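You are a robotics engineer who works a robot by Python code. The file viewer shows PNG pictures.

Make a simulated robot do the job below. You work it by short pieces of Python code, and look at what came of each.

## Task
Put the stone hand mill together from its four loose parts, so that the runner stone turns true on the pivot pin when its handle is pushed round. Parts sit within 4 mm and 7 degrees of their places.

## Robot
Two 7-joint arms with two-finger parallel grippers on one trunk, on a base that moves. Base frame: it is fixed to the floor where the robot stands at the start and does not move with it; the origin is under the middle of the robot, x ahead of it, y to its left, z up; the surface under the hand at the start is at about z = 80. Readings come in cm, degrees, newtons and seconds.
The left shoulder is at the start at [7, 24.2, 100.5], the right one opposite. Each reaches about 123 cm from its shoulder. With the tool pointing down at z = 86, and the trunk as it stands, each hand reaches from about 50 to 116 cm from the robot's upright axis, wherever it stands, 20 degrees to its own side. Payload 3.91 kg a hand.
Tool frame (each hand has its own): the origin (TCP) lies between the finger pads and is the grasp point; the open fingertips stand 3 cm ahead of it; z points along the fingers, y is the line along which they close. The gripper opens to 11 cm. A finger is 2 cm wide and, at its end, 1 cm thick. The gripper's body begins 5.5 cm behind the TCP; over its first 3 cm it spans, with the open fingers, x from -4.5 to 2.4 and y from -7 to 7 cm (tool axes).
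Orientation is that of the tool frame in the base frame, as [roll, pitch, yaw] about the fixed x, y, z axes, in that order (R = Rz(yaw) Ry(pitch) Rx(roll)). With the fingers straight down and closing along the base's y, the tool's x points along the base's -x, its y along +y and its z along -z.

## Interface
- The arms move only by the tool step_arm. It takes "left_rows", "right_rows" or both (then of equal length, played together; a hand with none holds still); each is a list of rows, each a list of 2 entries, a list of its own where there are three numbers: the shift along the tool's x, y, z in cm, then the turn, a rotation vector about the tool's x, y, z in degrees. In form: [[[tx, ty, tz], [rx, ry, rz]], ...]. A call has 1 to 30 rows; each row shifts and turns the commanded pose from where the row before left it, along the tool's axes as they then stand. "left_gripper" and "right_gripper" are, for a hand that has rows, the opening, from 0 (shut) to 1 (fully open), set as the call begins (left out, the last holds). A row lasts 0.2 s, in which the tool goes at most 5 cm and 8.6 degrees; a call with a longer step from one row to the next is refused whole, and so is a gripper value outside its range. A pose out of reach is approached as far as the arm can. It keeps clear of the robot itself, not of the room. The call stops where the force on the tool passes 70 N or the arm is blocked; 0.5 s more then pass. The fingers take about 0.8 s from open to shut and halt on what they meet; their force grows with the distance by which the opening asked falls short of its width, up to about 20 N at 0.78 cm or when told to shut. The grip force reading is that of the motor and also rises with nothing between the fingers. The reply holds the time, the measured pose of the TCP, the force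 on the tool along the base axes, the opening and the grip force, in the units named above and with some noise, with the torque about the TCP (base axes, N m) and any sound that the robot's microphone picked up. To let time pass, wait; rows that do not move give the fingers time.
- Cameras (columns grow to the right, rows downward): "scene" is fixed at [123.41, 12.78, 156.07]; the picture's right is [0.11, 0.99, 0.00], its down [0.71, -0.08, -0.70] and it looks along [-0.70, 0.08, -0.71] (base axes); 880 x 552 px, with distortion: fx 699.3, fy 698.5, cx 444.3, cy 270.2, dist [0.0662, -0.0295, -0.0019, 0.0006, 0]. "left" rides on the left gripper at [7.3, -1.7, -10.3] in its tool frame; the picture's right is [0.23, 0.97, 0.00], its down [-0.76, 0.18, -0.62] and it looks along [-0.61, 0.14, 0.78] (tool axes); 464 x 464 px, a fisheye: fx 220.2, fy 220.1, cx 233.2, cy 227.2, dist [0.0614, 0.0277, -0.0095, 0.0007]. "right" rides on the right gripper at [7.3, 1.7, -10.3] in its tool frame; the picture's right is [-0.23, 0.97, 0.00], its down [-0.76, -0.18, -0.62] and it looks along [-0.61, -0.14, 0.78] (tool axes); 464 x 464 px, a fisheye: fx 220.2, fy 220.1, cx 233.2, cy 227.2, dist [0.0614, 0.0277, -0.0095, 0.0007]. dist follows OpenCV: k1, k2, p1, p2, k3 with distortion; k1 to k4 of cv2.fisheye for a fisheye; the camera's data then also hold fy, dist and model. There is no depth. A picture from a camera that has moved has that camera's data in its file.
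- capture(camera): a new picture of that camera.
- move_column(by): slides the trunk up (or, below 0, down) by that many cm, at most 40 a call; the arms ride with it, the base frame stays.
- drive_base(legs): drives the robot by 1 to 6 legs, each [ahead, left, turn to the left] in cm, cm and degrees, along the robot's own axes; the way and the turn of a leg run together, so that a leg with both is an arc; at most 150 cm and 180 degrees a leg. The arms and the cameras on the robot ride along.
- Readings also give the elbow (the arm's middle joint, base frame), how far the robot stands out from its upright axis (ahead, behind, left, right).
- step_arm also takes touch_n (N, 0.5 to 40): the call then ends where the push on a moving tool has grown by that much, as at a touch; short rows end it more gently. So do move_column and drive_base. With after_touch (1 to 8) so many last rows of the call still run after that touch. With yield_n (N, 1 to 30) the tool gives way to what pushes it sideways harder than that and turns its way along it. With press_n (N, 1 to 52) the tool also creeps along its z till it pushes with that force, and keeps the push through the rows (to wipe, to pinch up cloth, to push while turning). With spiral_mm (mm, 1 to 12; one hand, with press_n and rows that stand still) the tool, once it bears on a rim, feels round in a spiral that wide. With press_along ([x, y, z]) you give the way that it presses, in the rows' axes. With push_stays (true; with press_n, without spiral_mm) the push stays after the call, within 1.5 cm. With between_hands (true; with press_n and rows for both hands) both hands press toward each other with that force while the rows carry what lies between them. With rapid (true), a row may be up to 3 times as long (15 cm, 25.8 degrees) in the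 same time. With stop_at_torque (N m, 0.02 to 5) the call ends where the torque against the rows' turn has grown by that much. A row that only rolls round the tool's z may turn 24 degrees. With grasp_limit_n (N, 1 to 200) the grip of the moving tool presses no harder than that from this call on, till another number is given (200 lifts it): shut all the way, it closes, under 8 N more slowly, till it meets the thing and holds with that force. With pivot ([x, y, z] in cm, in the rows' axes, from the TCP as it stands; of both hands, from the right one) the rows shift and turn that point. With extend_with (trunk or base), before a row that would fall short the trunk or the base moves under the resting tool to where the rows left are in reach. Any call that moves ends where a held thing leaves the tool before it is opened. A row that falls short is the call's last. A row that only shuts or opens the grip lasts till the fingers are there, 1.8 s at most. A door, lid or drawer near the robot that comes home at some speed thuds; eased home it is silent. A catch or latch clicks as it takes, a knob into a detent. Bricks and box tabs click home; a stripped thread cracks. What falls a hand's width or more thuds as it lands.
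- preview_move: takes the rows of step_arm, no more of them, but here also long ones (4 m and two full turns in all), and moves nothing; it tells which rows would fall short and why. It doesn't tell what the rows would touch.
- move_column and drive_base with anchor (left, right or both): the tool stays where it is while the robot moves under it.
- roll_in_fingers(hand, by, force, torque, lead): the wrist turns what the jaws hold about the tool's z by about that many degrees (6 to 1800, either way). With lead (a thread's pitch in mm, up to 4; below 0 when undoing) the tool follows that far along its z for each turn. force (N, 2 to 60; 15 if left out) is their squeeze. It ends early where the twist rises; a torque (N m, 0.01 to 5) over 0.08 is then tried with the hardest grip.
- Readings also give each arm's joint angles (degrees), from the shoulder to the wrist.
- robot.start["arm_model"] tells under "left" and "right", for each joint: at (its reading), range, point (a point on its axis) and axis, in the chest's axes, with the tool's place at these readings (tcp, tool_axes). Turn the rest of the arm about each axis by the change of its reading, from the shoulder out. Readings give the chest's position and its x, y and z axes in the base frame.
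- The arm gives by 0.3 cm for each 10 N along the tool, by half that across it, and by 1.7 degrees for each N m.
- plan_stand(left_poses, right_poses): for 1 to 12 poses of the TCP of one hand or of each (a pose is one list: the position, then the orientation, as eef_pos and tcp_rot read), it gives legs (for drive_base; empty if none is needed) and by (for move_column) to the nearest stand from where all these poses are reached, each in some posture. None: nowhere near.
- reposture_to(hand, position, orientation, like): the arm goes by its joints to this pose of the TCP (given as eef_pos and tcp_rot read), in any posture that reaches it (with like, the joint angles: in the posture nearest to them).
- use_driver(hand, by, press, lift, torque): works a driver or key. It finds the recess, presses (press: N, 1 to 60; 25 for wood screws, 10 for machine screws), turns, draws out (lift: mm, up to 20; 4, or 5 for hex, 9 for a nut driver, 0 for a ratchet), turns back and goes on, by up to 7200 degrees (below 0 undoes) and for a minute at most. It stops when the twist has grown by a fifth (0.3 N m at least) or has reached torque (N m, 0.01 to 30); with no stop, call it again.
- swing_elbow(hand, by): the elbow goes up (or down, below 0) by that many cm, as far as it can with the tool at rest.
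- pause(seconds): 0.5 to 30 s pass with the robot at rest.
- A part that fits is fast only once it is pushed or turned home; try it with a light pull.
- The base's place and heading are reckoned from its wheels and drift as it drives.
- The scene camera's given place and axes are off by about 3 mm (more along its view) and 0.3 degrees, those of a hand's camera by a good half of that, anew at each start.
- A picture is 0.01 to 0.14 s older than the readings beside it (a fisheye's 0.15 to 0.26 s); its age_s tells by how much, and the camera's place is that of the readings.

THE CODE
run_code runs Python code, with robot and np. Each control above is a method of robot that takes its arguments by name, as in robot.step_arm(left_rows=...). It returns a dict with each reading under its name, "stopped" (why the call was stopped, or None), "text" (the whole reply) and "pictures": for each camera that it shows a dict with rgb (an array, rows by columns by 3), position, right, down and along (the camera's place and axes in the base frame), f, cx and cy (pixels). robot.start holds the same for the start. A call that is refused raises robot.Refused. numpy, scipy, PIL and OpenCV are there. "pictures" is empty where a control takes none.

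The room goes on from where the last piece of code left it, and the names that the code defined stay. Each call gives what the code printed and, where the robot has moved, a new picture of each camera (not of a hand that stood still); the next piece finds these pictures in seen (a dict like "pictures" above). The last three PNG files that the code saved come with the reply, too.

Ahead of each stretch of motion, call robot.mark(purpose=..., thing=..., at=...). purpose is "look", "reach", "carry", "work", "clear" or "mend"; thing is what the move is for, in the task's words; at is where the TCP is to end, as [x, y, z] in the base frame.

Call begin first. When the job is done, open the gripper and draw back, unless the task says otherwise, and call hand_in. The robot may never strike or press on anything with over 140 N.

Request:
begin()

```text
The code runs in /workdir/runs/start0.
clock: 0.0
left_eef_pos: [65.55, 45.29, 107.09]
left_tcp_rot: [180.0, 0.0, -180.0]
left_force: [-0.7, 0.1, 0.5]
left_torque: [-0.02, -0.06, -0.02]
left_finger_gap: 10.98
left_grip_force: 0.0
left_joint angles: [96.5, 68.5, -67.8, 109.1, 102.0, -115.4, 43.7]
left_elbow: [29.89, 73.29, 104.61]
right_eef_pos: [73.52, -7.66, 114.16]
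right_tcp_rot: [-179.8, 0.0, 180.0]
right_force: [-0.3, -0.4, -0.1]
right_torque: [0.01, 0.02, -0.02]
right_finger_gap: 10.99
right_grip_force: 0.0
right_joint angles: [101.7, 30.8, -68.8, 96.0, -76.3, 115.3, -109.8]
right_elbow: [53.96, -49.02, 111.48]
trunk travel left (down, up): [-45.0, 49.0]
robot x, y, heading: [-0.03, -0.21, 0.3]
stands out: [79.5, 27.0, 82.6, 58.0]
chest position: [0.91, 0.32, 100.44]
chest axes: [[1.0, 0.0, -0.0092], [0.0, 1.0, -0.0025], [0.0092, 0.0025, 1.0]]
at 0 s; pictures: scene, right, left
```

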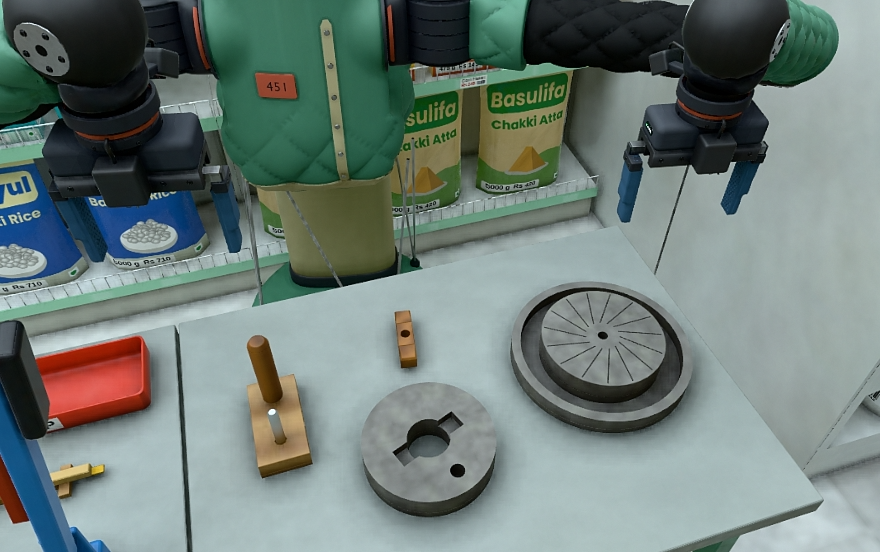

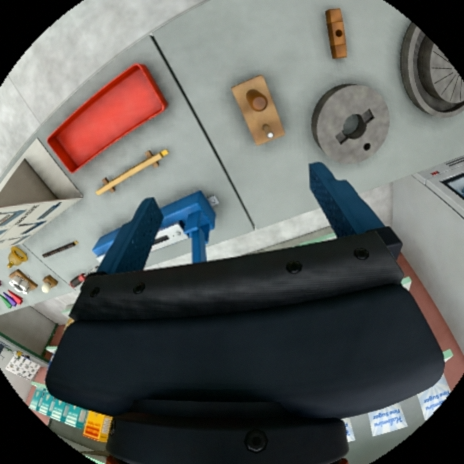

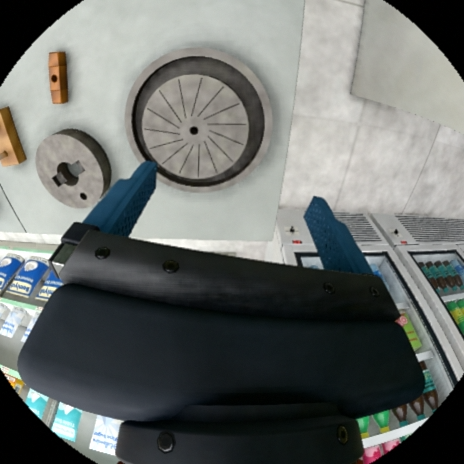

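```python
import cv2, json
from PIL import Image
print(robot.start.keys())
P0=robot.start['pictures']
for k,v in P0.items():
    print(k,{a:b for a,b in v.items() if a!='rgb'})
def crop(pic,x0,y0,x1,y1,s,name,grid=False):
    im=pic['rgb'][y0:y1,x0:x1]
    im=cv2.resize(im,None,fx=s,fy=s,interpolation=cv2.INTER_CUBIC)
    Image.fromarray(im).save(name)
crop(P0['scene'],230,290,510,530,4,'a.png')
crop(P0['scene'],490,260,710,450,5,'b.png')
crop(P0['right'],210,0,464,190,4,'c.png')
print(robot.start['arm_model'])
```

```text
dict_keys(['stopped', 'text', 'clock', 'left_eef_pos', 'left_tcp_rot', 'left_force', 'left_torque', 'left_finger_gap', 'left_grip_force', 'left_joint angles', 'left_elbow', 'right_eef_pos', 'right_tcp_rot', 'right_force', 'right_torque', 'right_finger_gap', 'right_grip_force', 'right_joint angles', 'right_elbow', 'trunk travel left (down, up)', 'robot x, y, heading', 'stands out', 'chest position', 'chest axes', 'pictures', 'arm_model'])
scene {'position': array([123.41,  12.78, 156.07]), 'right': array([0.1108, 0.9938, 0.    ]), 'down': array([ 0.7071, -0.0788, -0.7027]), 'along': array([-0.6984,  0.0778, -0.7115]), 'f': 699.3, 'cx': 444.3, 'cy': 270.2, 'fy': 698.5, 'dist': array([ 0.0662, -0.0295, -0.0019,  0.0006,  0.    ]), 'model': 'radial', 'age_s': 0.057}
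right {'position': array([ 66.33,  -6.  , 124.63]), 'right': array([ 0.226 ,  0.9741, -0.0012]), 'down': array([ 0.7618, -0.176 ,  0.6235]), 'along': array([ 0.6071, -0.142 , -0.7818]), 'f': 220.2, 'cx': 233.2, 'cy': 227.2, 'fy': 220.1, 'dist': array([ 0.0614,  0.0277, -0.0095,  0.0007]), 'model': 'fisheye', 'age_s': 0.181}
left {'position': array([ 58.23,  43.49, 117.48]), 'right': array([-0.2279,  0.9737, -0.001 ]), 'down': array([0.7622, 0.179 , 0.6222]), 'along': array([ 0.6061,  0.141 , -0.7828]), 'f': 220.2, 'cx': 233.2, 'cy': 227.2, 'fy': 220.1, 'dist': array([ 0.0614,  0.0277, -0.0095,  0.0007]), 'model': 'fisheye', 'age_s': 0.192}
{'left': {'at': [96.5, 68.49, -67.85, 109.06, 101.95, -115.38, 43.7], 'range': [[-66.0, 170.0], [-23.0, 147.0], [-147.0, 147.0], [2.0, 144.0], [-164.0, 164.0], [-115.0, 115.0], [-172.0, 172.0]], 'point': [[6.07, 15.34, 0.17], [6.07, 24.0, 0.19], [11.98, 39.09, 0.96], [28.76, 73.04, 4.52], [41.33, 65.9, 12.25], [63.26, 44.65, 27.09], [63.35, 44.68, 21.59]], 'axis': [[0.0, -1.0, -0.0025], [-0.1224, -0.0025, 0.9925], [-0.3639, -0.9302, -0.0472], [0.4615, -0.1361, -0.8767], [-0.6459, 0.6258, -0.4372], [-0.6905, -0.7232, -0.015], [-0.0172, -0.0043, 0.9998]], 'slides': [False, False, False, False, False, False, False], 'tcp': [63.59, 44.73, 8.09], 'tool_axes': [[-0.9999, -0.0004, -0.0172], [-0.0004, 1.0, 0.0043], [0.0172, 0.0043, -0.9998]]}, 'right': {'at': [101.74, 30.76, -68.81, 96.0, -76.3, 115.26, -109.82], 'range': [[-66.0, 170.0], [-23.0, 147.0], [-147.0, 147.0], [2.0, 144.0], [-164.0, 164.0], [-115.0, 115.0], [-172.0, 172.0]], 'point': [[6.08, -15.84, 0.09], [6.08, -24.5, 0.07], [19.7, -32.8, 3.01], [52.93, -49.21, 11.57], [60.96, -37.22, 19.37], [71.12, -8.4, 34.14], [71.22, -8.38, 28.64]], 'axis': [[0.0, -1.0, -0.0025], [0.2125, 0.0024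, -0.9772], [0.8397, -0.5118, 0.1814], [-0.3788, -0.3128, 0.871], [0.2992, 0.8492, 0.4351], [-0.9406, 0.3392, -0.0152], [0.0175, 0.0037, -0.9998]], 'slides': [False, False, False, False, False, False, False], 'tcp': [71.45, -8.33, 15.14], 'tool_axes': [[-0.9998, 0.0001, -0.0175], [0.0001, 1.0, 0.0037], [0.0175, 0.0037, -0.9998]]}}
at 0 s; pictures: a.png, b.png, c.png
```

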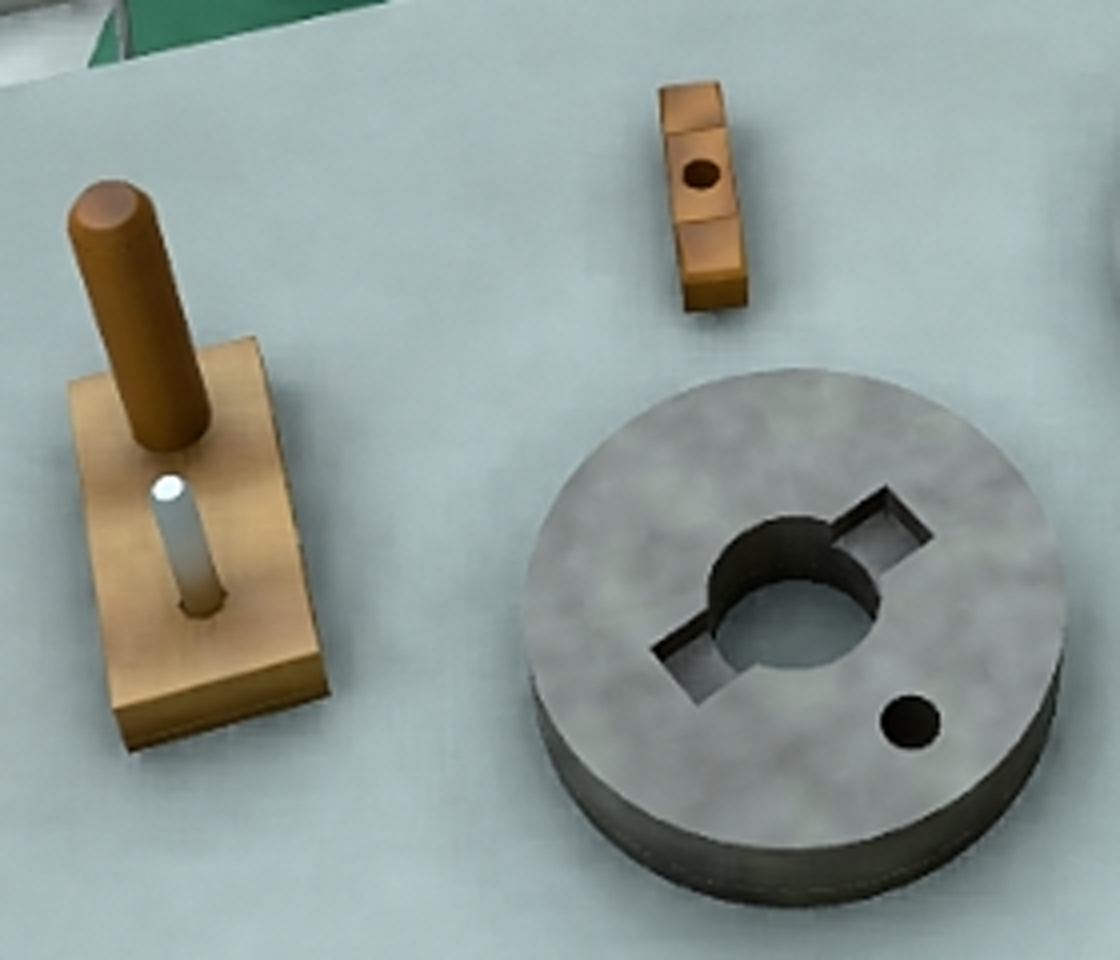

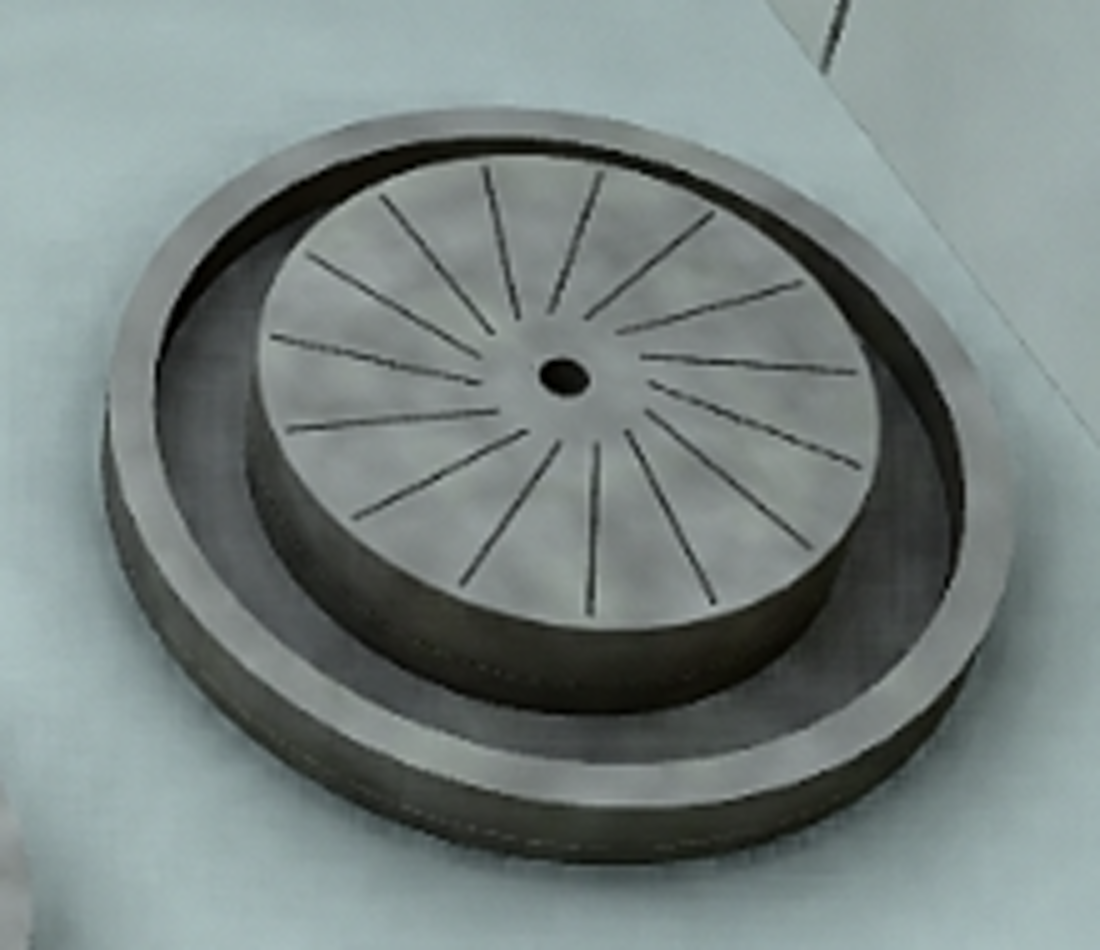

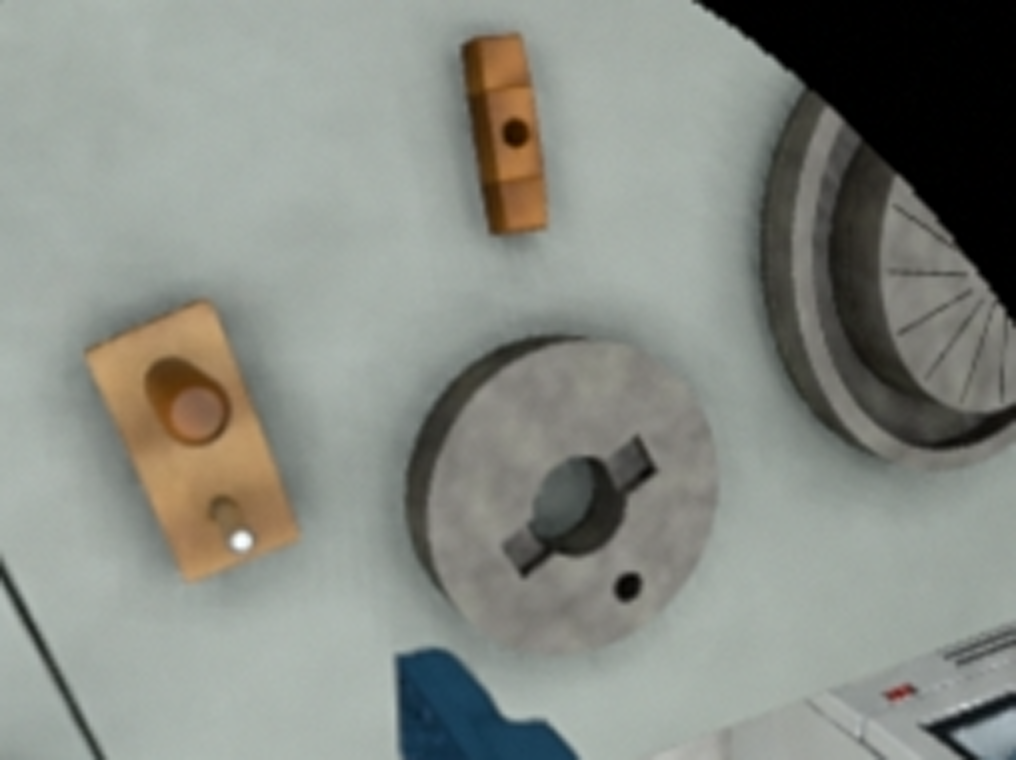

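```python
from scipy.spatial.transform import Rotation as Rot
from scipy.optimize import least_squares
def Kd(p):
    return np.array([[p['f'],0,p['cx']],[0,p['fy'],p['cy']],[0,0,1.]]),np.array(p['dist'],float)
def Rc(p):
    M=np.array([p['right'],p['down'],p['along']]).T
    U,S,Vt=np.linalg.svd(M); return U@Vt
def ray(p,uv):
    K,d=Kd(p); uv=np.array(uv,float).reshape(-1,1,2)
    if p['model']=='fisheye':
        x=(uv[:,0,0]-K[0,2])/K[0,0]; y=(uv[:,0,1]-K[1,2])/K[1,1]
        td=np.hypot(x,y); t=td.copy()
        for i in range(30):
            f=t*(1+d[0]*t**2+d[1]*t**4+d[2]*t**6+d[3]*t**8)-td
            df=1+3*d[0]*t**2+5*d[1]*t**4+7*d[2]*t**6+9*d[3]*t**8
            t-=f/df
        s=np.sin(t)/np.maximum(td,1e-9)
        v=np.stack([x*s,y*s,np.cos(t)],1)
    else:
        n=cv2.undistortPoints(uv,K,d).reshape(-1,2)
        v=np.c_[n,np.ones(len(n))]; v/=np.linalg.norm(v,axis=1)[:,None]
    return v@Rc(p).T
def proj(p,X):
    K,d=Kd(p); X=np.array(X,float).reshape(-1,3)
    c=(X-p['position'])@Rc(p)
    if p['model']=='fisheye':
        r=np.hypot(c[:,0],c[:,1]); t=np.arctan2(r,c[:,2])
        td=t*(1+d[0]*t**2+d[1]*t**4+d[2]*t**6+d[3]*t**8)
        s=td/np.maximum(r,1e-9)
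        return np.stack([K[0,0]*c[:,0]*s+K[0,2],K[1,1]*c[:,1]*s+K[1,2]],1)
    return cv2.projectPoints(c,np.zeros(3),np.zeros(3),K,d)[0].reshape(-1,2)
def onz(p,uv,z):
    r=ray(p,uv); t=(z-p['position'][2])/r[:,2]
    return p['position']+r*t[:,None]
def tri(obs):
    A=np.zeros((3,3));b=np.zeros(3)
    for p,uv in obs:
        r=ray(p,uv)[0]; M=np.eye(3)-np.outer(r,r); A+=M;b+=M@p['position']
    X=np.linalg.solve(A,b)
    return X,[np.round(proj(p,X)[0]-uv,1) for p,uv in obs]
def cp(x0,y0,s,u,v): return (x0+(u+.5)/s-.5,y0+(v+.5)/s-.5)
np.set_printoptions(precision=2,suppress=True,linewidth=150)
crop(P0['left'],0,30,290,230,4,'a.png')
S,R0,L0=P0['scene'],P0['right'],P0['left']
sa=lambda u,v:cp(230,290,4,u,v); sb=lambda u,v:cp(490,260,5,u,v); rc=lambda u,v:cp(210,0,4,u,v)
print('pin top',tri([(S,sa(168,487)),(R0,rc(240,540))]))
print('handle top',tri([(S,sa(108,205)),(R0,rc(197,412))]))
print('bridge hole',tri([(S,sa(701,173)),(R0,rc(515,132))]))
print('handle hole',tri([(S,sa(911,722)),(R0,rc(628,586))]))
print('bed hole',tri([(S,sb(564,377)),(L0,(193.5,130.5))]))
for a,b in [((68,382),(86,353)),((256,337),(208,299)),((320,650),(300,538)),((113,709),(188,582))]:
    print('block',tri([(S,sa(*a)),(R0,rc(*b))]))
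for a,b in [((886,485),(640,434)),((934,537),(658,470)),((650,650),(502,545)),((697,706),(523,578))]:
    print('notch',tri([(S,sa(*a)),(R0,rc(*b))]))
```

```text
pin top (array([76.9 , -2.04, 87.94]), [array([-2.4,  0.9]), array([ 1.5, -0.8])])
handle top (array([70.63, -3.24, 93.07]), [array([-2.4,  0.9]), array([ 1.8, -1. ])])
bridge hole (array([61.64, 14.06, 81.28]), [array([-1. ,  0.9]), array([ 0.9, -0.6])])
handle hole (array([83.84, 18.57, 82.96]), [array([-1. ,  0.8]), array([ 0.6, -0.3])])
bed hole (array([67.32, 39.7 , 84.55]), [array([-1.6, -0.4]), array([1.1, 0.8])])
block (array([68.51, -6.69, 82.03]), [array([-2.2,  0.7]), array([ 1.3, -0.8])])
block (array([67.27, -0.91, 81.76]), [array([-2.2,  1. ]), array([ 1.4, -0.9])])
block (array([79.06,  1.49, 82.  ]), [array([-2.3,  1. ]), array([ 1.3, -0.7])])
block (array([80.25, -4.34, 82.02]), [array([-2. ,  0.7]), array([ 1. , -0.5])])
notch (array([75.92, 18.83, 82.99]), [array([-0.6,  0.6]), array([ 0.5, -0.2])])
notch (array([77.83, 20.04, 82.87]), [array([-0.8,  0.8]), array([ 0.6, -0.3])])
notch (array([80.73, 11.31, 83.  ]), [array([-0.9,  0.6]), array([ 0.6, -0.3])])
notch (array([82.64, 12.51, 82.92]), [array([-1.2,  0.8]), array([ 0.7, -0.4])])
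at 0 s; pictures: a.png
```

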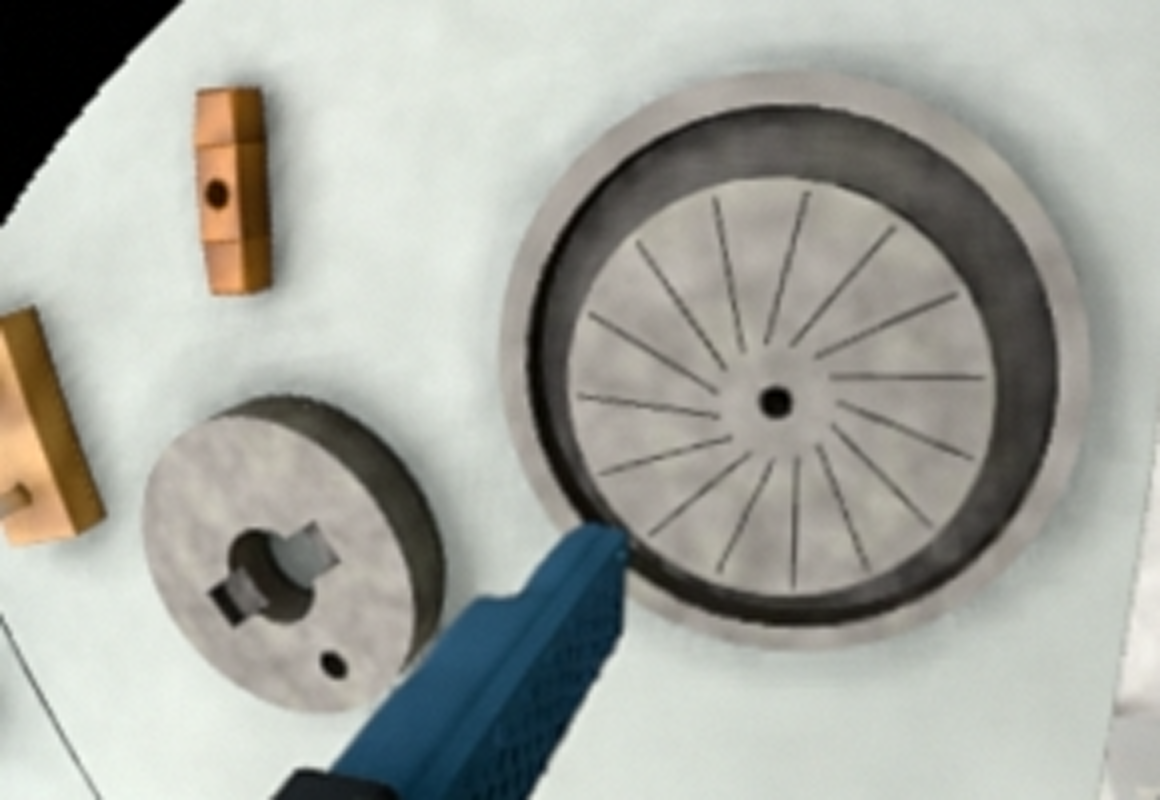

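```python
def avg(cam,n=6):
    ps=[robot.capture(camera=cam) for i in range(n)]
    ps=[p['pictures'][cam] for p in ps]
    q=dict(ps[-1]); q['rgb']=np.clip(np.mean([p['rgb'].astype(float) for p in ps],0)+.5,0,255).astype(np.uint8)
    for k in ['position','right','down','along']: q[k]=np.mean([p[k] for p in ps],0)
    q['sd']=np.std([p['position'] for p in ps],0)
    return q
S=avg('scene');R0=avg('right');L0=avg('left')
print(S['position'],R0['position'],L0['position'],R0['sd'],L0['sd'])
def crop(pic,x0,y0,x1,y1,s,name,pts=None,gamma=1.0,lines=None):
    im=pic['rgb'][y0:y1,x0:x1].astype(np.float32)/255
    im=np.clip(cv2.resize(im,None,fx=s,fy=s,interpolation=cv2.INTER_CUBIC),0,1)**gamma
    im=(im*255).astype(np.uint8).copy()
    if pts is not None:
        for u,v in np.array(pts).reshape(-1,2):
            cv2.circle(im,(int(round((u-x0+.5)*s-.5)),int(round((v-y0+.5)*s-.5))),1,(255,0,0),-1)
    Image.fromarray(im).save(name)
crop(S,380,300,430,380,12,'a.png',gamma=.7)
crop(S,235,325,325,485,7,'b.png',gamma=.7)
crop(S,380,400,480,490,10,'c.png',gamma=.6)
```

```text
[123.41  12.78 156.07] [ 66.33  -6.   124.63] [ 58.23  43.49 117.48] [0. 0. 0.] [0. 0. 0.]
at 0 s; pictures: a.png, b.png, c.png
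```

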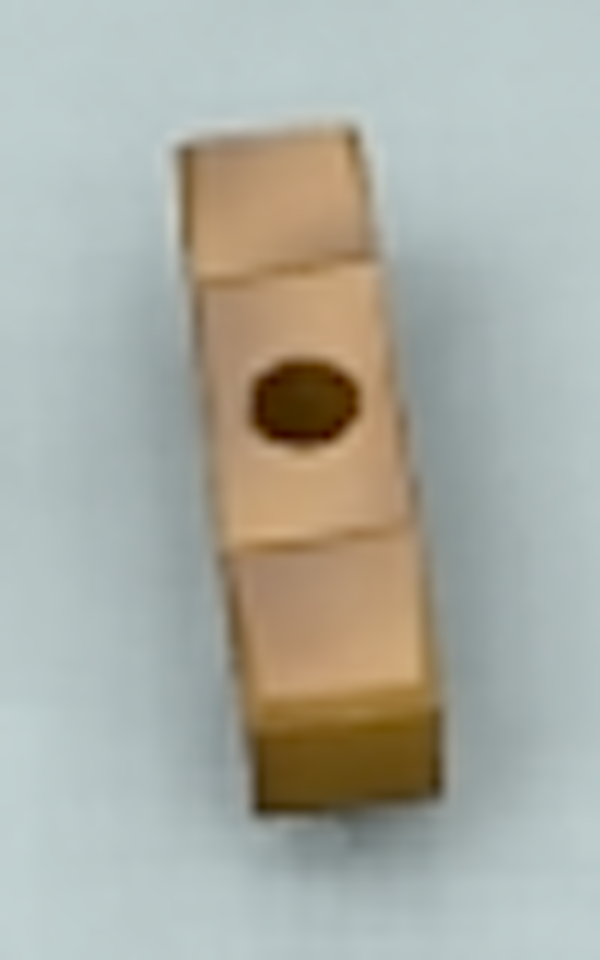

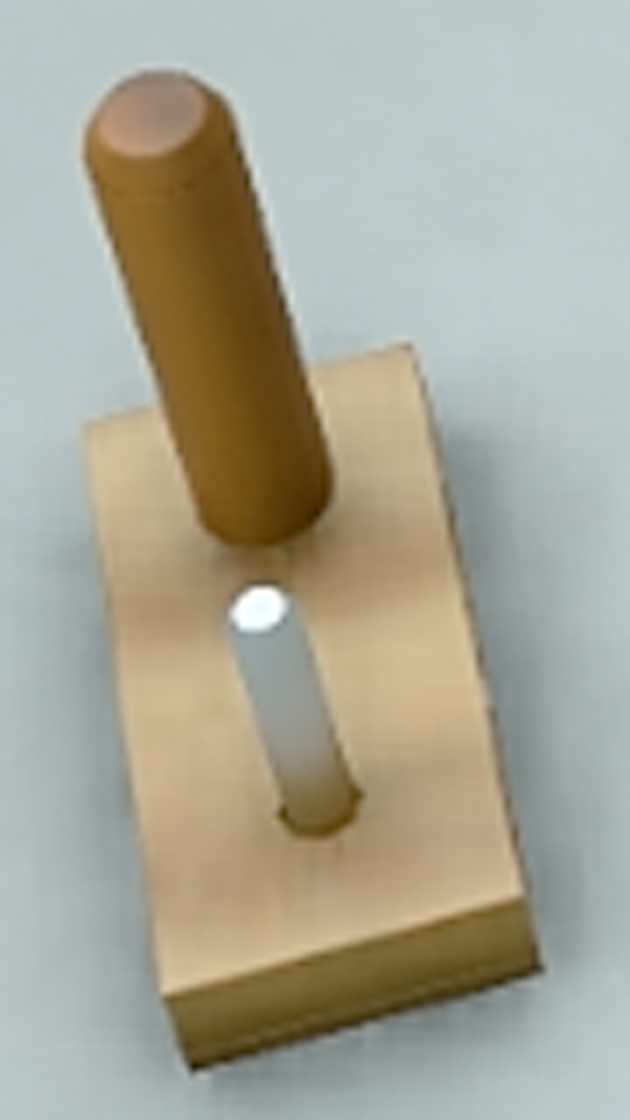

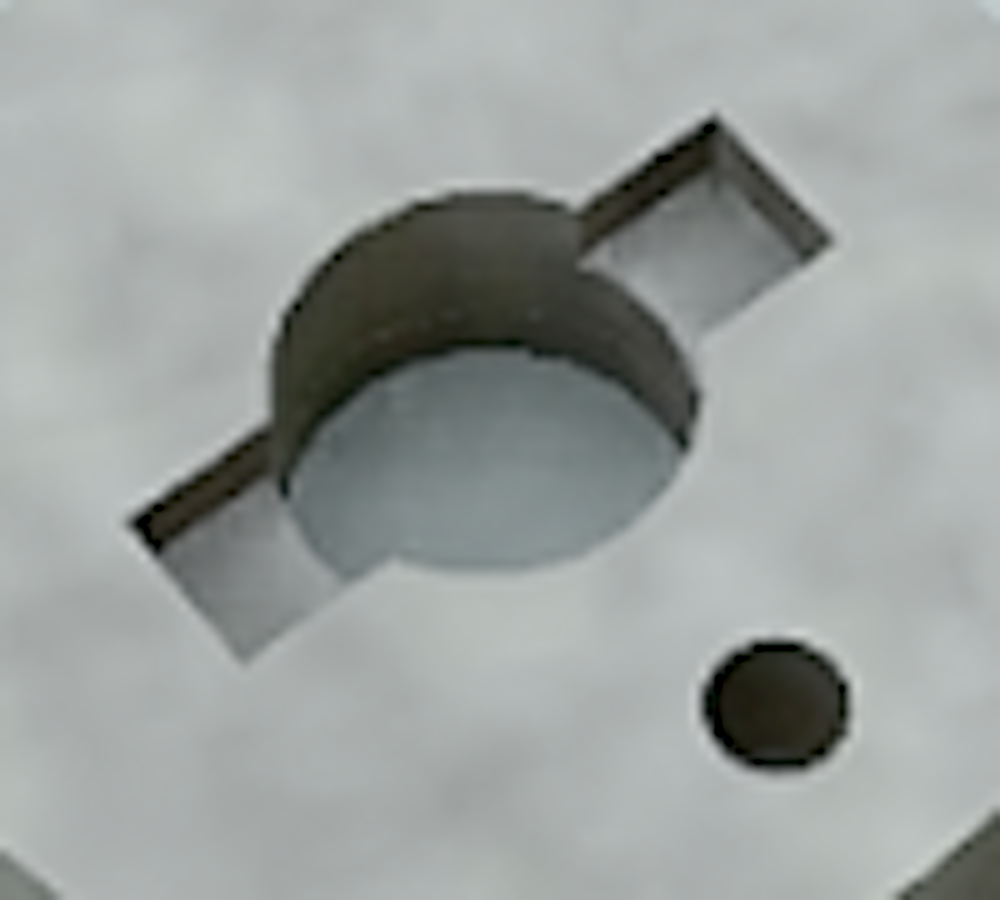

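```python
crop(R0,310,0,370,70,13,'a.png',gamma=.8)
crop(R0,225,65,395,175,7,'b.png',gamma=.8)
crop(L0,0,40,130,215,6,'c.png',gamma=.8)
```

```text
at 0 s; pictures: a.png, b.png, c.png
```

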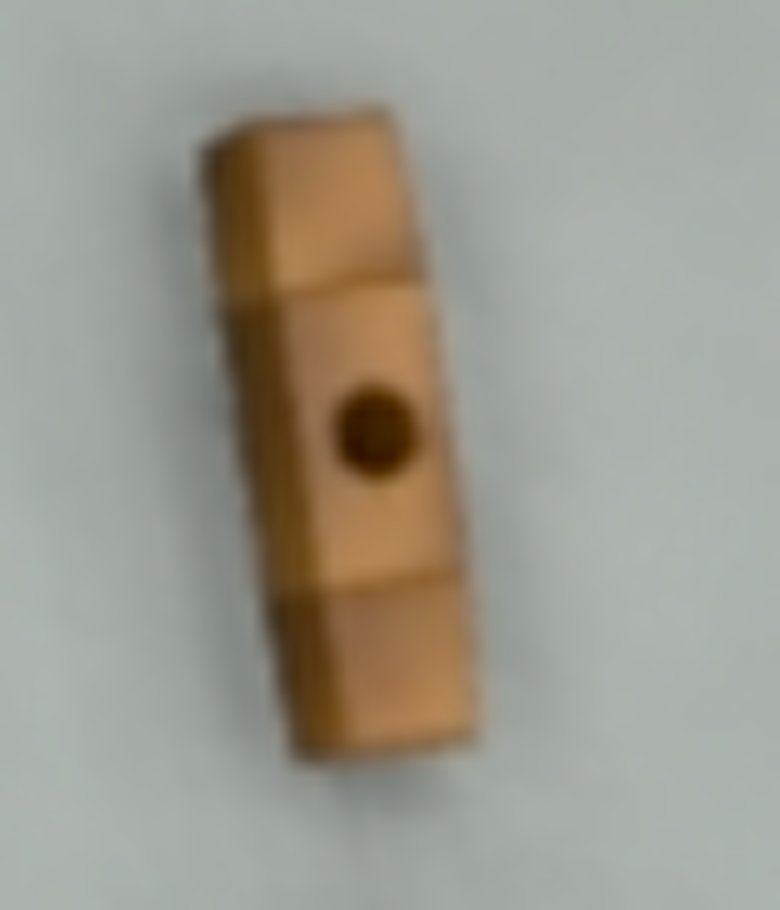

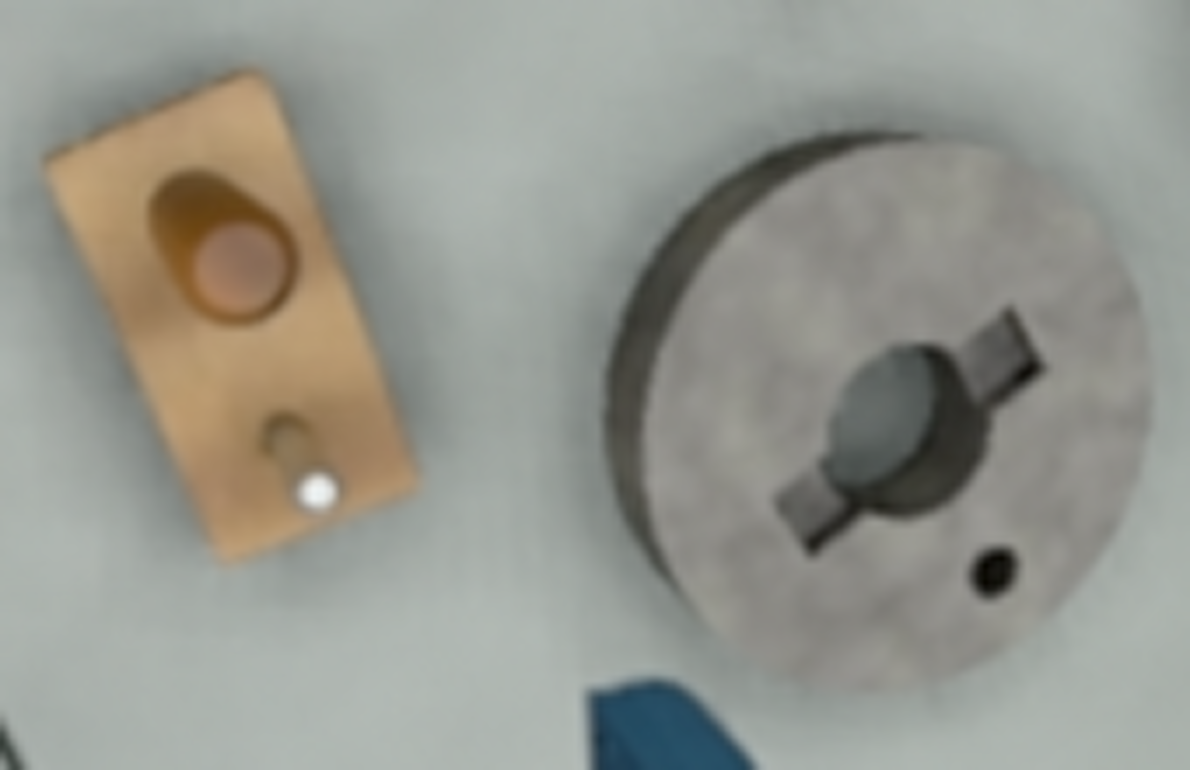

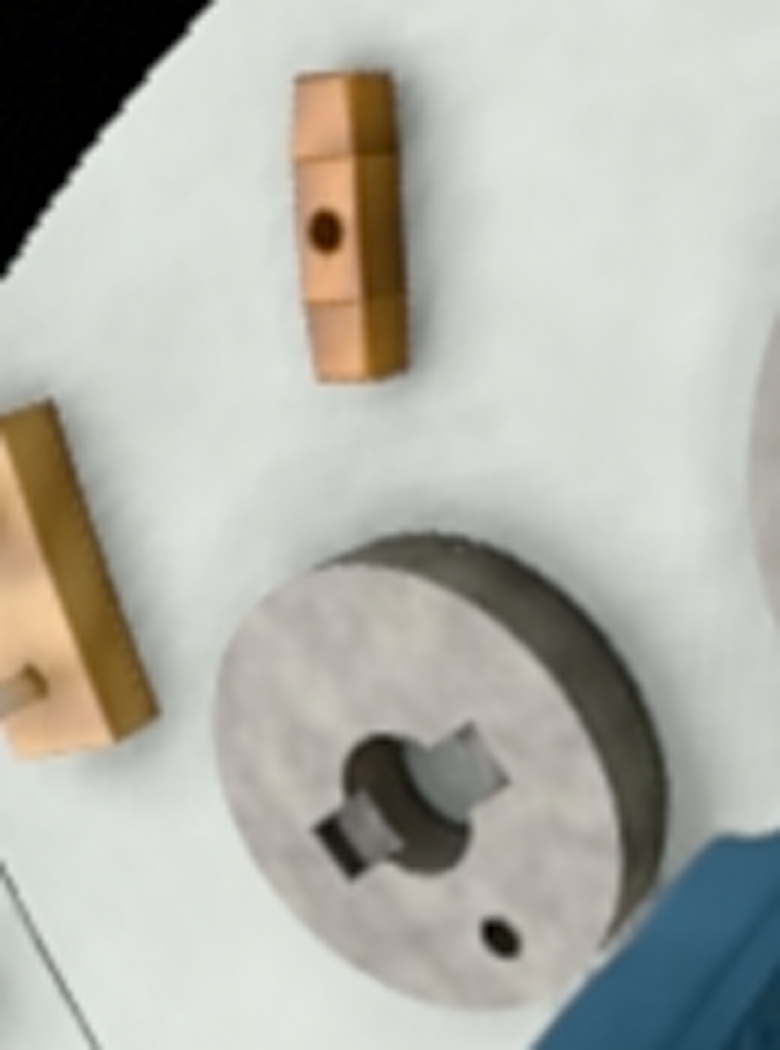

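```python
s1=lambda u,v:cp(380,300,12,u,v); s2=lambda u,v:cp(235,325,7,u,v); s3=lambda u,v:cp(380,400,10,u,v)
r1=lambda u,v:cp(310,0,13,u,v); r2=lambda u,v:cp(225,65,7,u,v); l1=lambda u,v:cp(0,40,6,u,v); l2=lambda u,v:cp(0,30,4,u,v)
OBS={
'bh':{'S':s1(304,403),'R':r1(376,432),'L':l1(325,231)},
'hh':{'S':s3(777,706),'R':r2(994,572),'L':l1(501,937)},
'n1':{'S':s3(716,112),'R':r2(1012,305),'L':l1(472,721)},
'n2':{'S':s3(836,241),'R':r2(1046,369),'L':l1(511,783)},
'n3':{'S':s3(126,522),'R':r2(772,500),'L':l1(311,830)},
'n4':{'S':s3(245,665),'R':r2(811,557),'L':l1(352,883)},
'pin':{'S':s2(259,608),'R':r2(317,491)},
'han':{'S':s2(152,116),'R':r2(241,267)},
'k1':{'S':s2(83,426),'R':r2(42,162)},
'k2':{'S':s2(411,342),'R':r2(258,65)},
'k3':{'S':s2(524,896),'R':r2(424,488),'L':l1(113,745)},
'k4':{'S':s2(163,995),'R':r2(226,568)},
'k3b':{'S':s2(543,968),'L':l1(160,714)},
'bed':{'S':sb(564,377),'L':l2(776,402)},
}
gs=[(485,167),(601,172),(714,212),(802,283),(856,372),(861,467),(811,549),(714,604),(590,615),(462,585),(354,519),(288,431),(271,336),(307,255),(382,194)]
gl=[(715,198),(808,192),(894,227),(956,294),(983,378),(974,458),(931,526),(868,573),(793,588),(719,572),(650,535),(601,474),(579,396),(590,314),(637,241)]
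for i,(a,b) in enumerate(zip(gs,gl)): OBS['g%d'%i]={'S':sb(*a),'L':l2(*b)}
CAM={'S':S,'R':R0,'L':L0}
def adj(p,d):
    q=dict(p); R=Rc(p)@Rot.from_rotvec(np.radians(d[3:])).as_matrix()
    q['position']=p['position']+Rc(p)@d[:3]; q['right'],q['down'],q['along']=R.T
    return q
names=list(OBS)
X0=np.array([tri([(CAM[c],uv) for c,uv in OBS[n].items()])[0] for n in names])
sig={'S':np.array([.3,.3,.5,.3,.3,.3]),'R':np.array([.18,.18,.25,.25,.25,.25]),'L':np.array([.18,.18,.25,.25,.25,.25])}
def res(x):
    r=[];C={}
    for i,c in enumerate('SRL'):
        d=x[6*i:6*i+6];C[c]=adj(CAM[c],d); r+=list(d/sig[c])
    X=x[18:].reshape(-1,3);D=dict(zip(names,X))
    for n in names:
        for c,uv in OBS[n].items(): r+=list((proj(C[c],D[n])[0]-uv)/(.6 if n[0] in 'gk' else .3))
    for grp in (['hh','n1','n2','n3','n4'],['k1','k2','k3','k4'],['bed']+['g%d'%i for i in range(15)]):
        z=np.array([D[n][2] for n in grp]); r+=list((z-z.mean())/.02)
    return np.array(r)
o=least_squares(res,np.r_[np.zeros(18),X0.ravel()])
print(o.cost,o.x[:18].reshape(3,6))
D=dict(zip(names,o.x[18:].reshape(-1,3)))
C={c:adj(CAM[c],o.x[6*i:6*i+6]) for i,c in enumerate('SRL')}
cov=np.linalg.inv(o.jac.T@o.jac); sd=np.sqrt(np.diag(cov))[18:].reshape(-1,3)
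for n,s in zip(names,sd):
    if n[0]!='g':print(n,D[n],s,[np.round(proj(C[c],D[n])[0]-uv,1) for c,uv in OBS[n].items()])
```

```text
3518.698378401397 [[ 0.5  -2.56 -1.79 -1.96 -0.26 -2.86]
 [-0.12 -0.35  0.58  0.14  1.1  -0.75]
 [-0.27  0.19  1.18 -1.09  0.91  4.1 ]]
bh [61.32 14.8  78.68] [0.19 0.16 0.31] [array([1.5, 0.6]), array([-0.6,  1.2]), array([-1.6, -1.6])]
hh [83.86 19.9  81.01] [0.2  0.16 0.29] [array([-2. , -0.2]), array([ 0.4, -0.5]), array([3.4, 0.6])]
n1 [75.77 19.95 81.01] [0.19 0.16 0.29] [array([-0.8,  0.3]), array([0.3, 0.1]), array([ 1.1, -0.6])]
n2 [77.74 21.23 81.02] [0.19 0.16 0.29] [array([-1.4,  0.4]), array([0.4, 0.1]), array([ 2.2, -0.8])]
n3 [80.84 12.32 80.94] [0.19 0.16 0.29] [array([-0.7, -1.4]), array([ 0.3, -0.5]), array([0.7, 2.7])]
n4 [82.8  13.66 80.95] [0.2  0.16 0.29] [array([-1.2, -1.4]), array([ 0.6, -0.3]), array([1.5, 2.6])]
pin [77.43 -1.71 85.61] [0.19 0.18 0.27] [array([ 0., -0.]), array([-0.,  0.])]
han [70.94 -3.27 90.98] [0.17 0.18 0.26] [array([ 0.5, -0.2]), array([-0.6,  0.3])]
k1 [68.87 -6.84 78.73] [0.21 0.21 0.32] [array([-0.1, -0.7]), array([0.3, 0.7])]
k2 [67.32 -0.76 78.73] [0.21 0.19 0.32] [array([ 0.1, -0.4]), array([-0.1,  0.5])]
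k3 [79.29  2.09 78.73] [0.2  0.19 0.32] [array([-0.1, -0.4]), array([-1.1, -2.4]), array([1.2, 3.3])]
k4 [80.98 -3.98 78.74] [0.21 0.21 0.32] [array([0.2, 0.8]), array([-0.4, -1.3])]
k3b [78.94  1.99 75.47] [0.22 0.2  0.37] [array([-0.8, -0.7]), array([1.8, 0.8])]
bed [67.66 40.96 84.98] [0.18 0.18 0.26] [array([1.1, 0.4]), array([-1.1, -0.8])]
at 0 s; pictures: none, as the robot has not moved
```

```python
A=onz(S,[sb(*a) for a in gs],84.55);B=onz(L0,[l2(*a) for a in gl],84.55)
print(np.c_[A[:,:2],B[:,:2]])
```

```text
[[59.83 39.74 60.26 36.24]
 [60.37 42.87 59.52 39.37]
 [62.17 45.51 60.11 42.48]
 [64.92 47.07 61.91 45.1 ]
 [68.07 47.49 64.65 46.78]
 [71.12 46.59 67.72 47.22]
 [73.5  44.5  70.82 46.27]
 [74.87 41.6  73.38 44.24]
 [74.87 38.48 74.7  41.34]
 [73.65 35.58 74.6  38.21]
 [71.36 33.38 73.49 35.2 ]
 [68.4  32.33 71.22 33.01]
 [65.2  32.57 68.19 31.94]
 [62.49 34.14 65.   32.16]
 [60.51 36.68 62.14 33.66]]
at 0 s; pictures: none, as the robot has not moved
```

```python
for i in range(15): OBS['g%d'%i]={'S':sb(*gs[i]),'L':l2(*gl[(i+1)%15])}
X0=np.array([tri([(CAM[c],uv) for c,uv in OBS[n].items()])[0] for n in names])
o=least_squares(res,np.r_[np.zeros(18),X0.ravel()])
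print(o.cost,o.x[:18].reshape(3,6))
D=dict(zip(names,o.x[18:].reshape(-1,3)))
C={c:adj(CAM[c],o.x[6*i:6*i+6]) for i,c in enumerate('SRL')}
dC={c:o.x[6*i:6*i+6].copy() for i,c in enumerate('SRL')}
cov=np.linalg.inv(o.jac.T@o.jac); sd=np.sqrt(np.diag(cov))[18:].reshape(-1,3)
for n,s in zip(names,sd):
    if n[0]!='g':print(n,D[n],s,[np.round(proj(C[c],D[n])[0]-uv,1) for c,uv in OBS[n].items()])
```

```text
5.7627879221528895 [[-0.05 -0.07 -0.3   0.07 -0.26 -0.1 ]
 [ 0.05 -0.02 -0.03  0.01  0.01  0.06]
 [-0.04 -0.03  0.06 -0.09 -0.07  0.07]]
bh [61.8  13.71 81.91] [0.18 0.16 0.29] [array([-0., -0.]), array([-0. , -0.1]), array([0.1, 0.1])]
hh [83.78 18.3  83.29] [0.19 0.16 0.27] [array([-0. , -0.1]), array([-0., -0.]), array([0. , 0.2])]
n1 [75.85 18.52 83.3 ] [0.18 0.15 0.27] [array([0.1, 0.1]), array([-0.1, -0.1]), array([-0., -0.])]
n2 [77.8  19.72 83.3 ] [0.18 0.15 0.27] [array([-0.2,  0. ]), array([0.1, 0. ]), array([ 0.2, -0. ])]
n3 [80.67 11.06 83.3 ] [0.19 0.16 0.27] [array([0.2, 0.1]), array([-0.2, -0. ]), array([-0.1, -0.2])]
n4 [82.6  12.31 83.29] [0.19 0.16 0.27] [array([ 0. , -0.1]), array([0.1, 0.2]), array([-0.2,  0. ])]
pin [76.9  -2.2  88.23] [0.18 0.18 0.26] [array([-0.1,  0. ]), array([ 0.1, -0. ])]
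han [70.67 -3.44 93.4 ] [0.17 0.17 0.24] [array([-0.,  0.]), array([ 0., -0.])]
k1 [68.52 -6.94 82.31] [0.2  0.21 0.3 ] [array([-0.1, -0.1]), array([0.1, 0.1])]
k2 [67.27 -1.13 82.31] [0.2  0.19 0.29] [array([-0.2, -0.2]), array([0.3, 0.1])]
k3 [79.08  1.32 82.31] [0.2  0.18 0.29] [array([-0., -0.]), array([-0.1, -0. ]), array([0.2, 0.1])]
k4 [80.28 -4.51 82.31] [0.2  0.2  0.29] [array([0.1, 0.2]), array([-0.3, -0.2])]
k3b [78.99  1.3  79.77] [0.21 0.19 0.34] [array([-0., -0.]), array([0., 0.])]
bed [67.19 39.51 84.66] [0.18 0.18 0.27] [array([-0.,  0.]), array([0., 0.])]
at 0 s; pictures: none, as the robot has not moved
```

```python
def circ(P):
    P=np.array(P)[:,:2]; A=np.c_[2*P,np.ones(len(P))]; s=np.linalg.lstsq(A,(P**2).sum(1),rcond=None)[0]
    r=np.sqrt(s[2]+s[0]**2+s[1]**2); return s[:2],r,np.std(np.linalg.norm(P-s[:2],axis=1))
Sc,Rr,Lc=C['S'],C['R'],C['L']
def ring(c,r,z,n=72):
    a=np.linspace(0,2*np.pi,n,endpoint=False); return np.c_[c[0]+r*np.cos(a),c[1]+r*np.sin(a),np.full(n,z)]
print('runner',circ(onz(Sc,[sa(*a) for a in [(795,368),(525,600),(1067,610),(795,848),(600,440),(990,440),(600,775),(990,780)]],83.3)))
print('eye',circ(onz(Sc,[s3(*a) for a in [(480,190),(272,380),(703,405),(490,574),(340,245),(640,520)]],83.3)))
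print('hh',circ(onz(Sc,[s3(*a) for a in [(777,637),(777,774),(701,705),(853,705)]],83.3)))
print('bedtop',circ(onz(Lc,[l2(*a) for a in [(780,177),(568,390),(996,390),(790,596)]],84.66)))
print('bedhole',circ(onz(Sc,[sb(*a) for a in [(539,375),(590,379),(563,357),(565,397)]],84.66)))
print('bridgehole',circ(onz(Sc,[s1(*a) for a in [(248,405),(361,402),(304,357),(304,450)]],81.9)))
print('bridge',onz(Sc,[s1(*a) for a in [(175,143),(358,120),(193,281),(383,260),(222,552),(418,528),(243,722),(441,703)]],81.9))
print('bridge bottom',onz(Sc,[s1(*a) for a in [(253,818),(443,798)]],79.85))
print('pin base',onz(Sc,[s2(*a) for a in [(283,815),(354,795),(277,815),(364,795)]],82.31))
print('pin top',onz(Sc,[s2(*a) for a in [(229,625),(297,605)]],88))
print('handle',onz(Sc,[s2(*a) for a in [(85,160),(240,118)]],92.6),onz(Sc,[s2(*a) for a in [(198,510),(334,480)]],82.6))
print('notch floor',tri([(Sc,s3(581,265)),(Lc,l1(412,768))]))
rc0=np.mean([D[k] for k in ['n1','n2','n3','n4']],0);print(rc0)
crop(S,350,370,510,530,6,'a.png',pts=proj(Sc,np.r_[ring(rc0,7.95,83.3),ring(rc0,7.95,79.8),ring(rc0,2.5,83.3),ring(rc0,2.5,79.8),ring(rc0,2.5,82.2)]),gamma=.7)
b=D['bed']
crop(S,500,270,710,450,5,'b.png',pts=proj(Sc,np.r_[ring(b,8,84.66),ring(b,8,80.8),ring(b,12,82.6),ring(b,12,79.8),ring(b,10.8,82.6)]),gamma=.7)
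```

```text
runner (array([79.23, 15.44]), np.float64(8.038155366386864), np.float64(0.0736716701204607))
eye (array([79.21, 15.42]), np.float64(2.5777269567670587), np.float64(0.011301037685541101))
hh (array([83.78, 18.3 ]), np.float64(0.8598937964369691), np.float64(0.007457103997124693))
bedtop (array([67.21, 39.53]), np.float64(8.061155589600181), np.float64(0.008524640930866838))
bedhole (array([67.19, 39.52]), np.float64(0.6714297649383769), np.float64(0.012504886488800363))
bridgehole (array([61.81, 13.72]), np.float64(0.6684234702517213), np.float64(0.021378918207559782))
bridge [[57.68 12.47 81.9 ]
 [57.55 14.64 81.9 ]
 [59.83 12.56 81.9 ]
 [59.75 14.77 81.9 ]
 [63.87 12.65 81.9 ]
 [63.77 14.88 81.9 ]
 [66.29 12.74 81.9 ]
 [66.26 14.94 81.9 ]]
bridge bottom [[66.07 12.77 79.85]
 [66.03 14.92 79.85]]
pin base [[77.07 -2.79 82.31]
 [76.82 -1.62 82.31]
 [77.06 -2.9  82.31]
 [76.84 -1.45 82.31]]
pin top [[77.01 -2.7  88.  ]
 [76.75 -1.64 88.  ]]
handle [[70.82 -4.66 92.6 ]
 [70.2  -2.2  92.6 ]] [[70.83 -4.65 82.6 ]
 [70.46 -2.28 82.6 ]]
notch floor (array([77.75, 16.42, 83.56]), [array([-2. , -1.4]), array([1.4, 0.7])])
[79.23 15.4  83.3 ]
at 0 s; pictures: a.png, b.png
```

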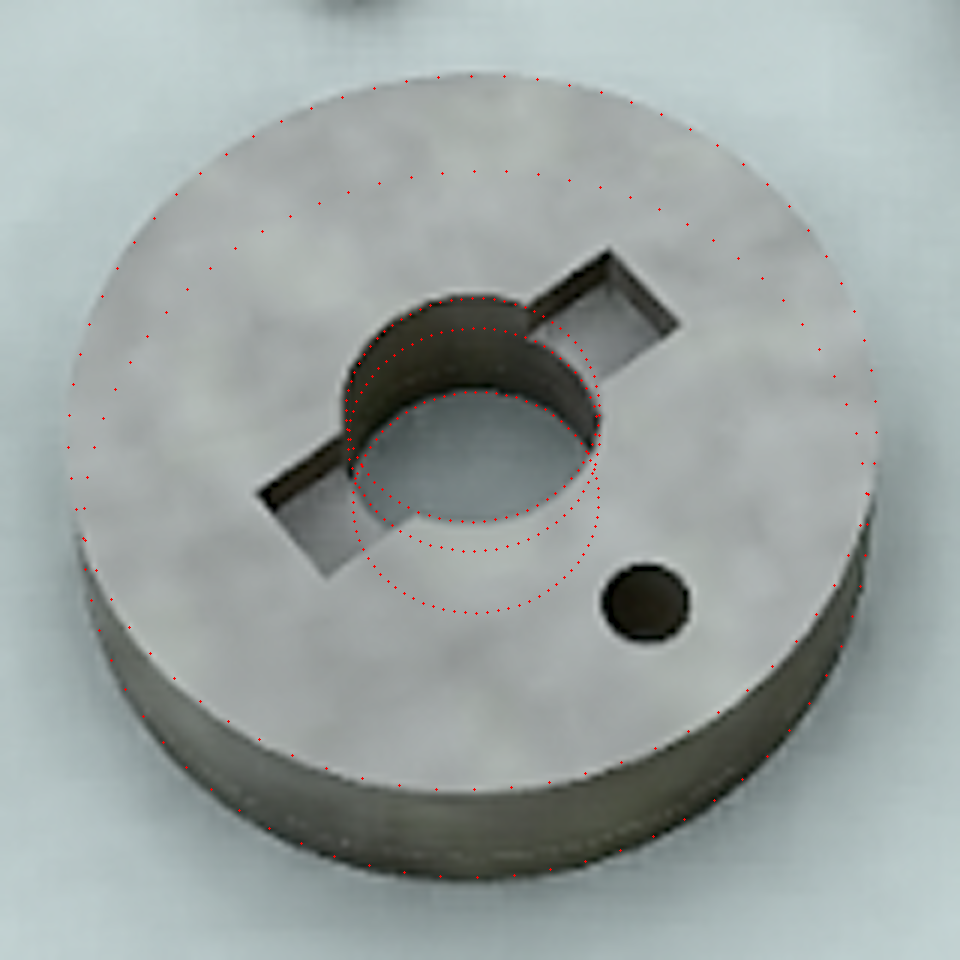

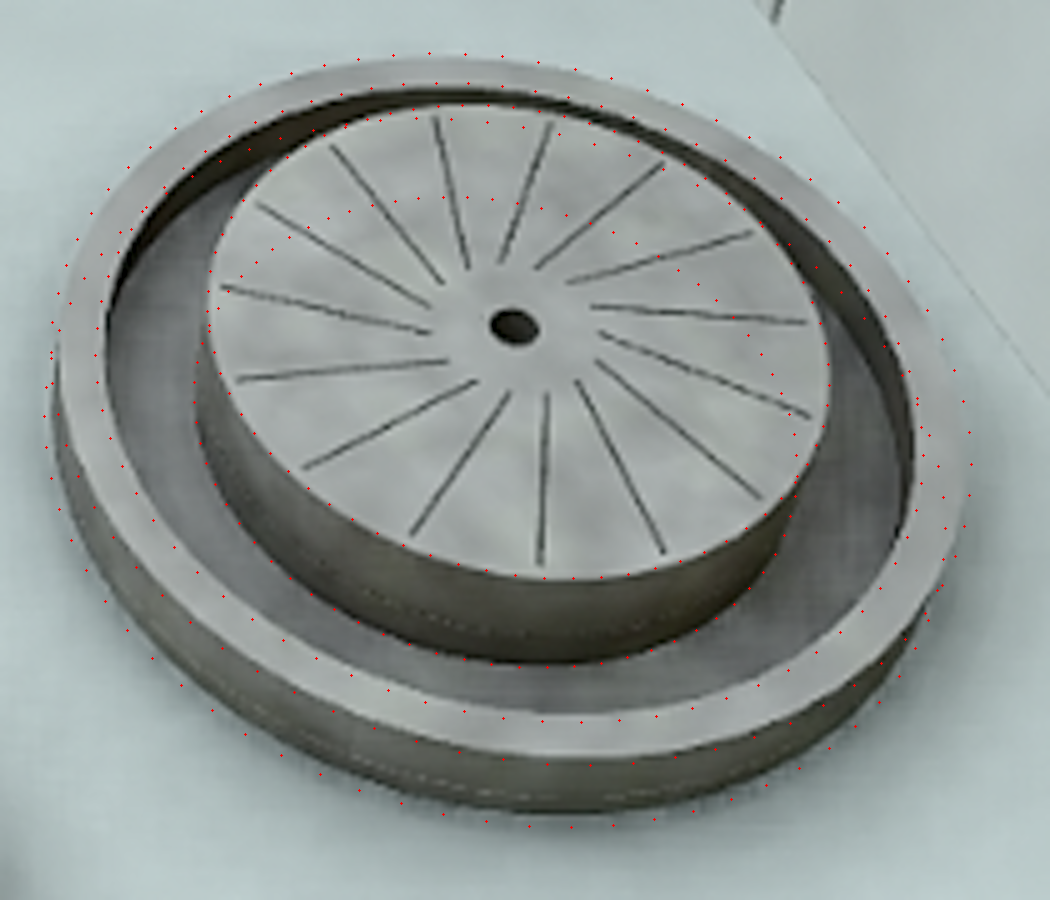

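```python
st=robot.start
def pose(r,h): return np.array(r[h+'_eef_pos'],float),Rot.from_euler('xyz',r[h+'_tcp_rot'],degrees=True).as_matrix()
def fingerpts(p,R,gap,th=1.0):
    L=[]
    for s in (1,-1):
        for z in np.arange(-5,3.1,1):
            for x in (-1,1):
                for y in (gap/2,gap/2+th): L.append(p+R@np.array([x,s*y,z]))
    return np.array(L)
pl,Rl=pose(st,'left');pr,Rr_=pose(st,'right')
crop(S,600,90,780,235,6,'a.png',pts=proj(Sc,fingerpts(pl,Rl,10.98)),gamma=.6)
crop(S,30,100,260,275,5,'b.png',pts=proj(Sc,fingerpts(pr,Rr_,10.98)),gamma=.6)
crop(L0,50,140,400,300,3,'c.png',pts=proj(Lc,fingerpts(pl,Rl,10.98)),gamma=.6)
```

```text
at 0 s; pictures: a.png, b.png, c.png
```

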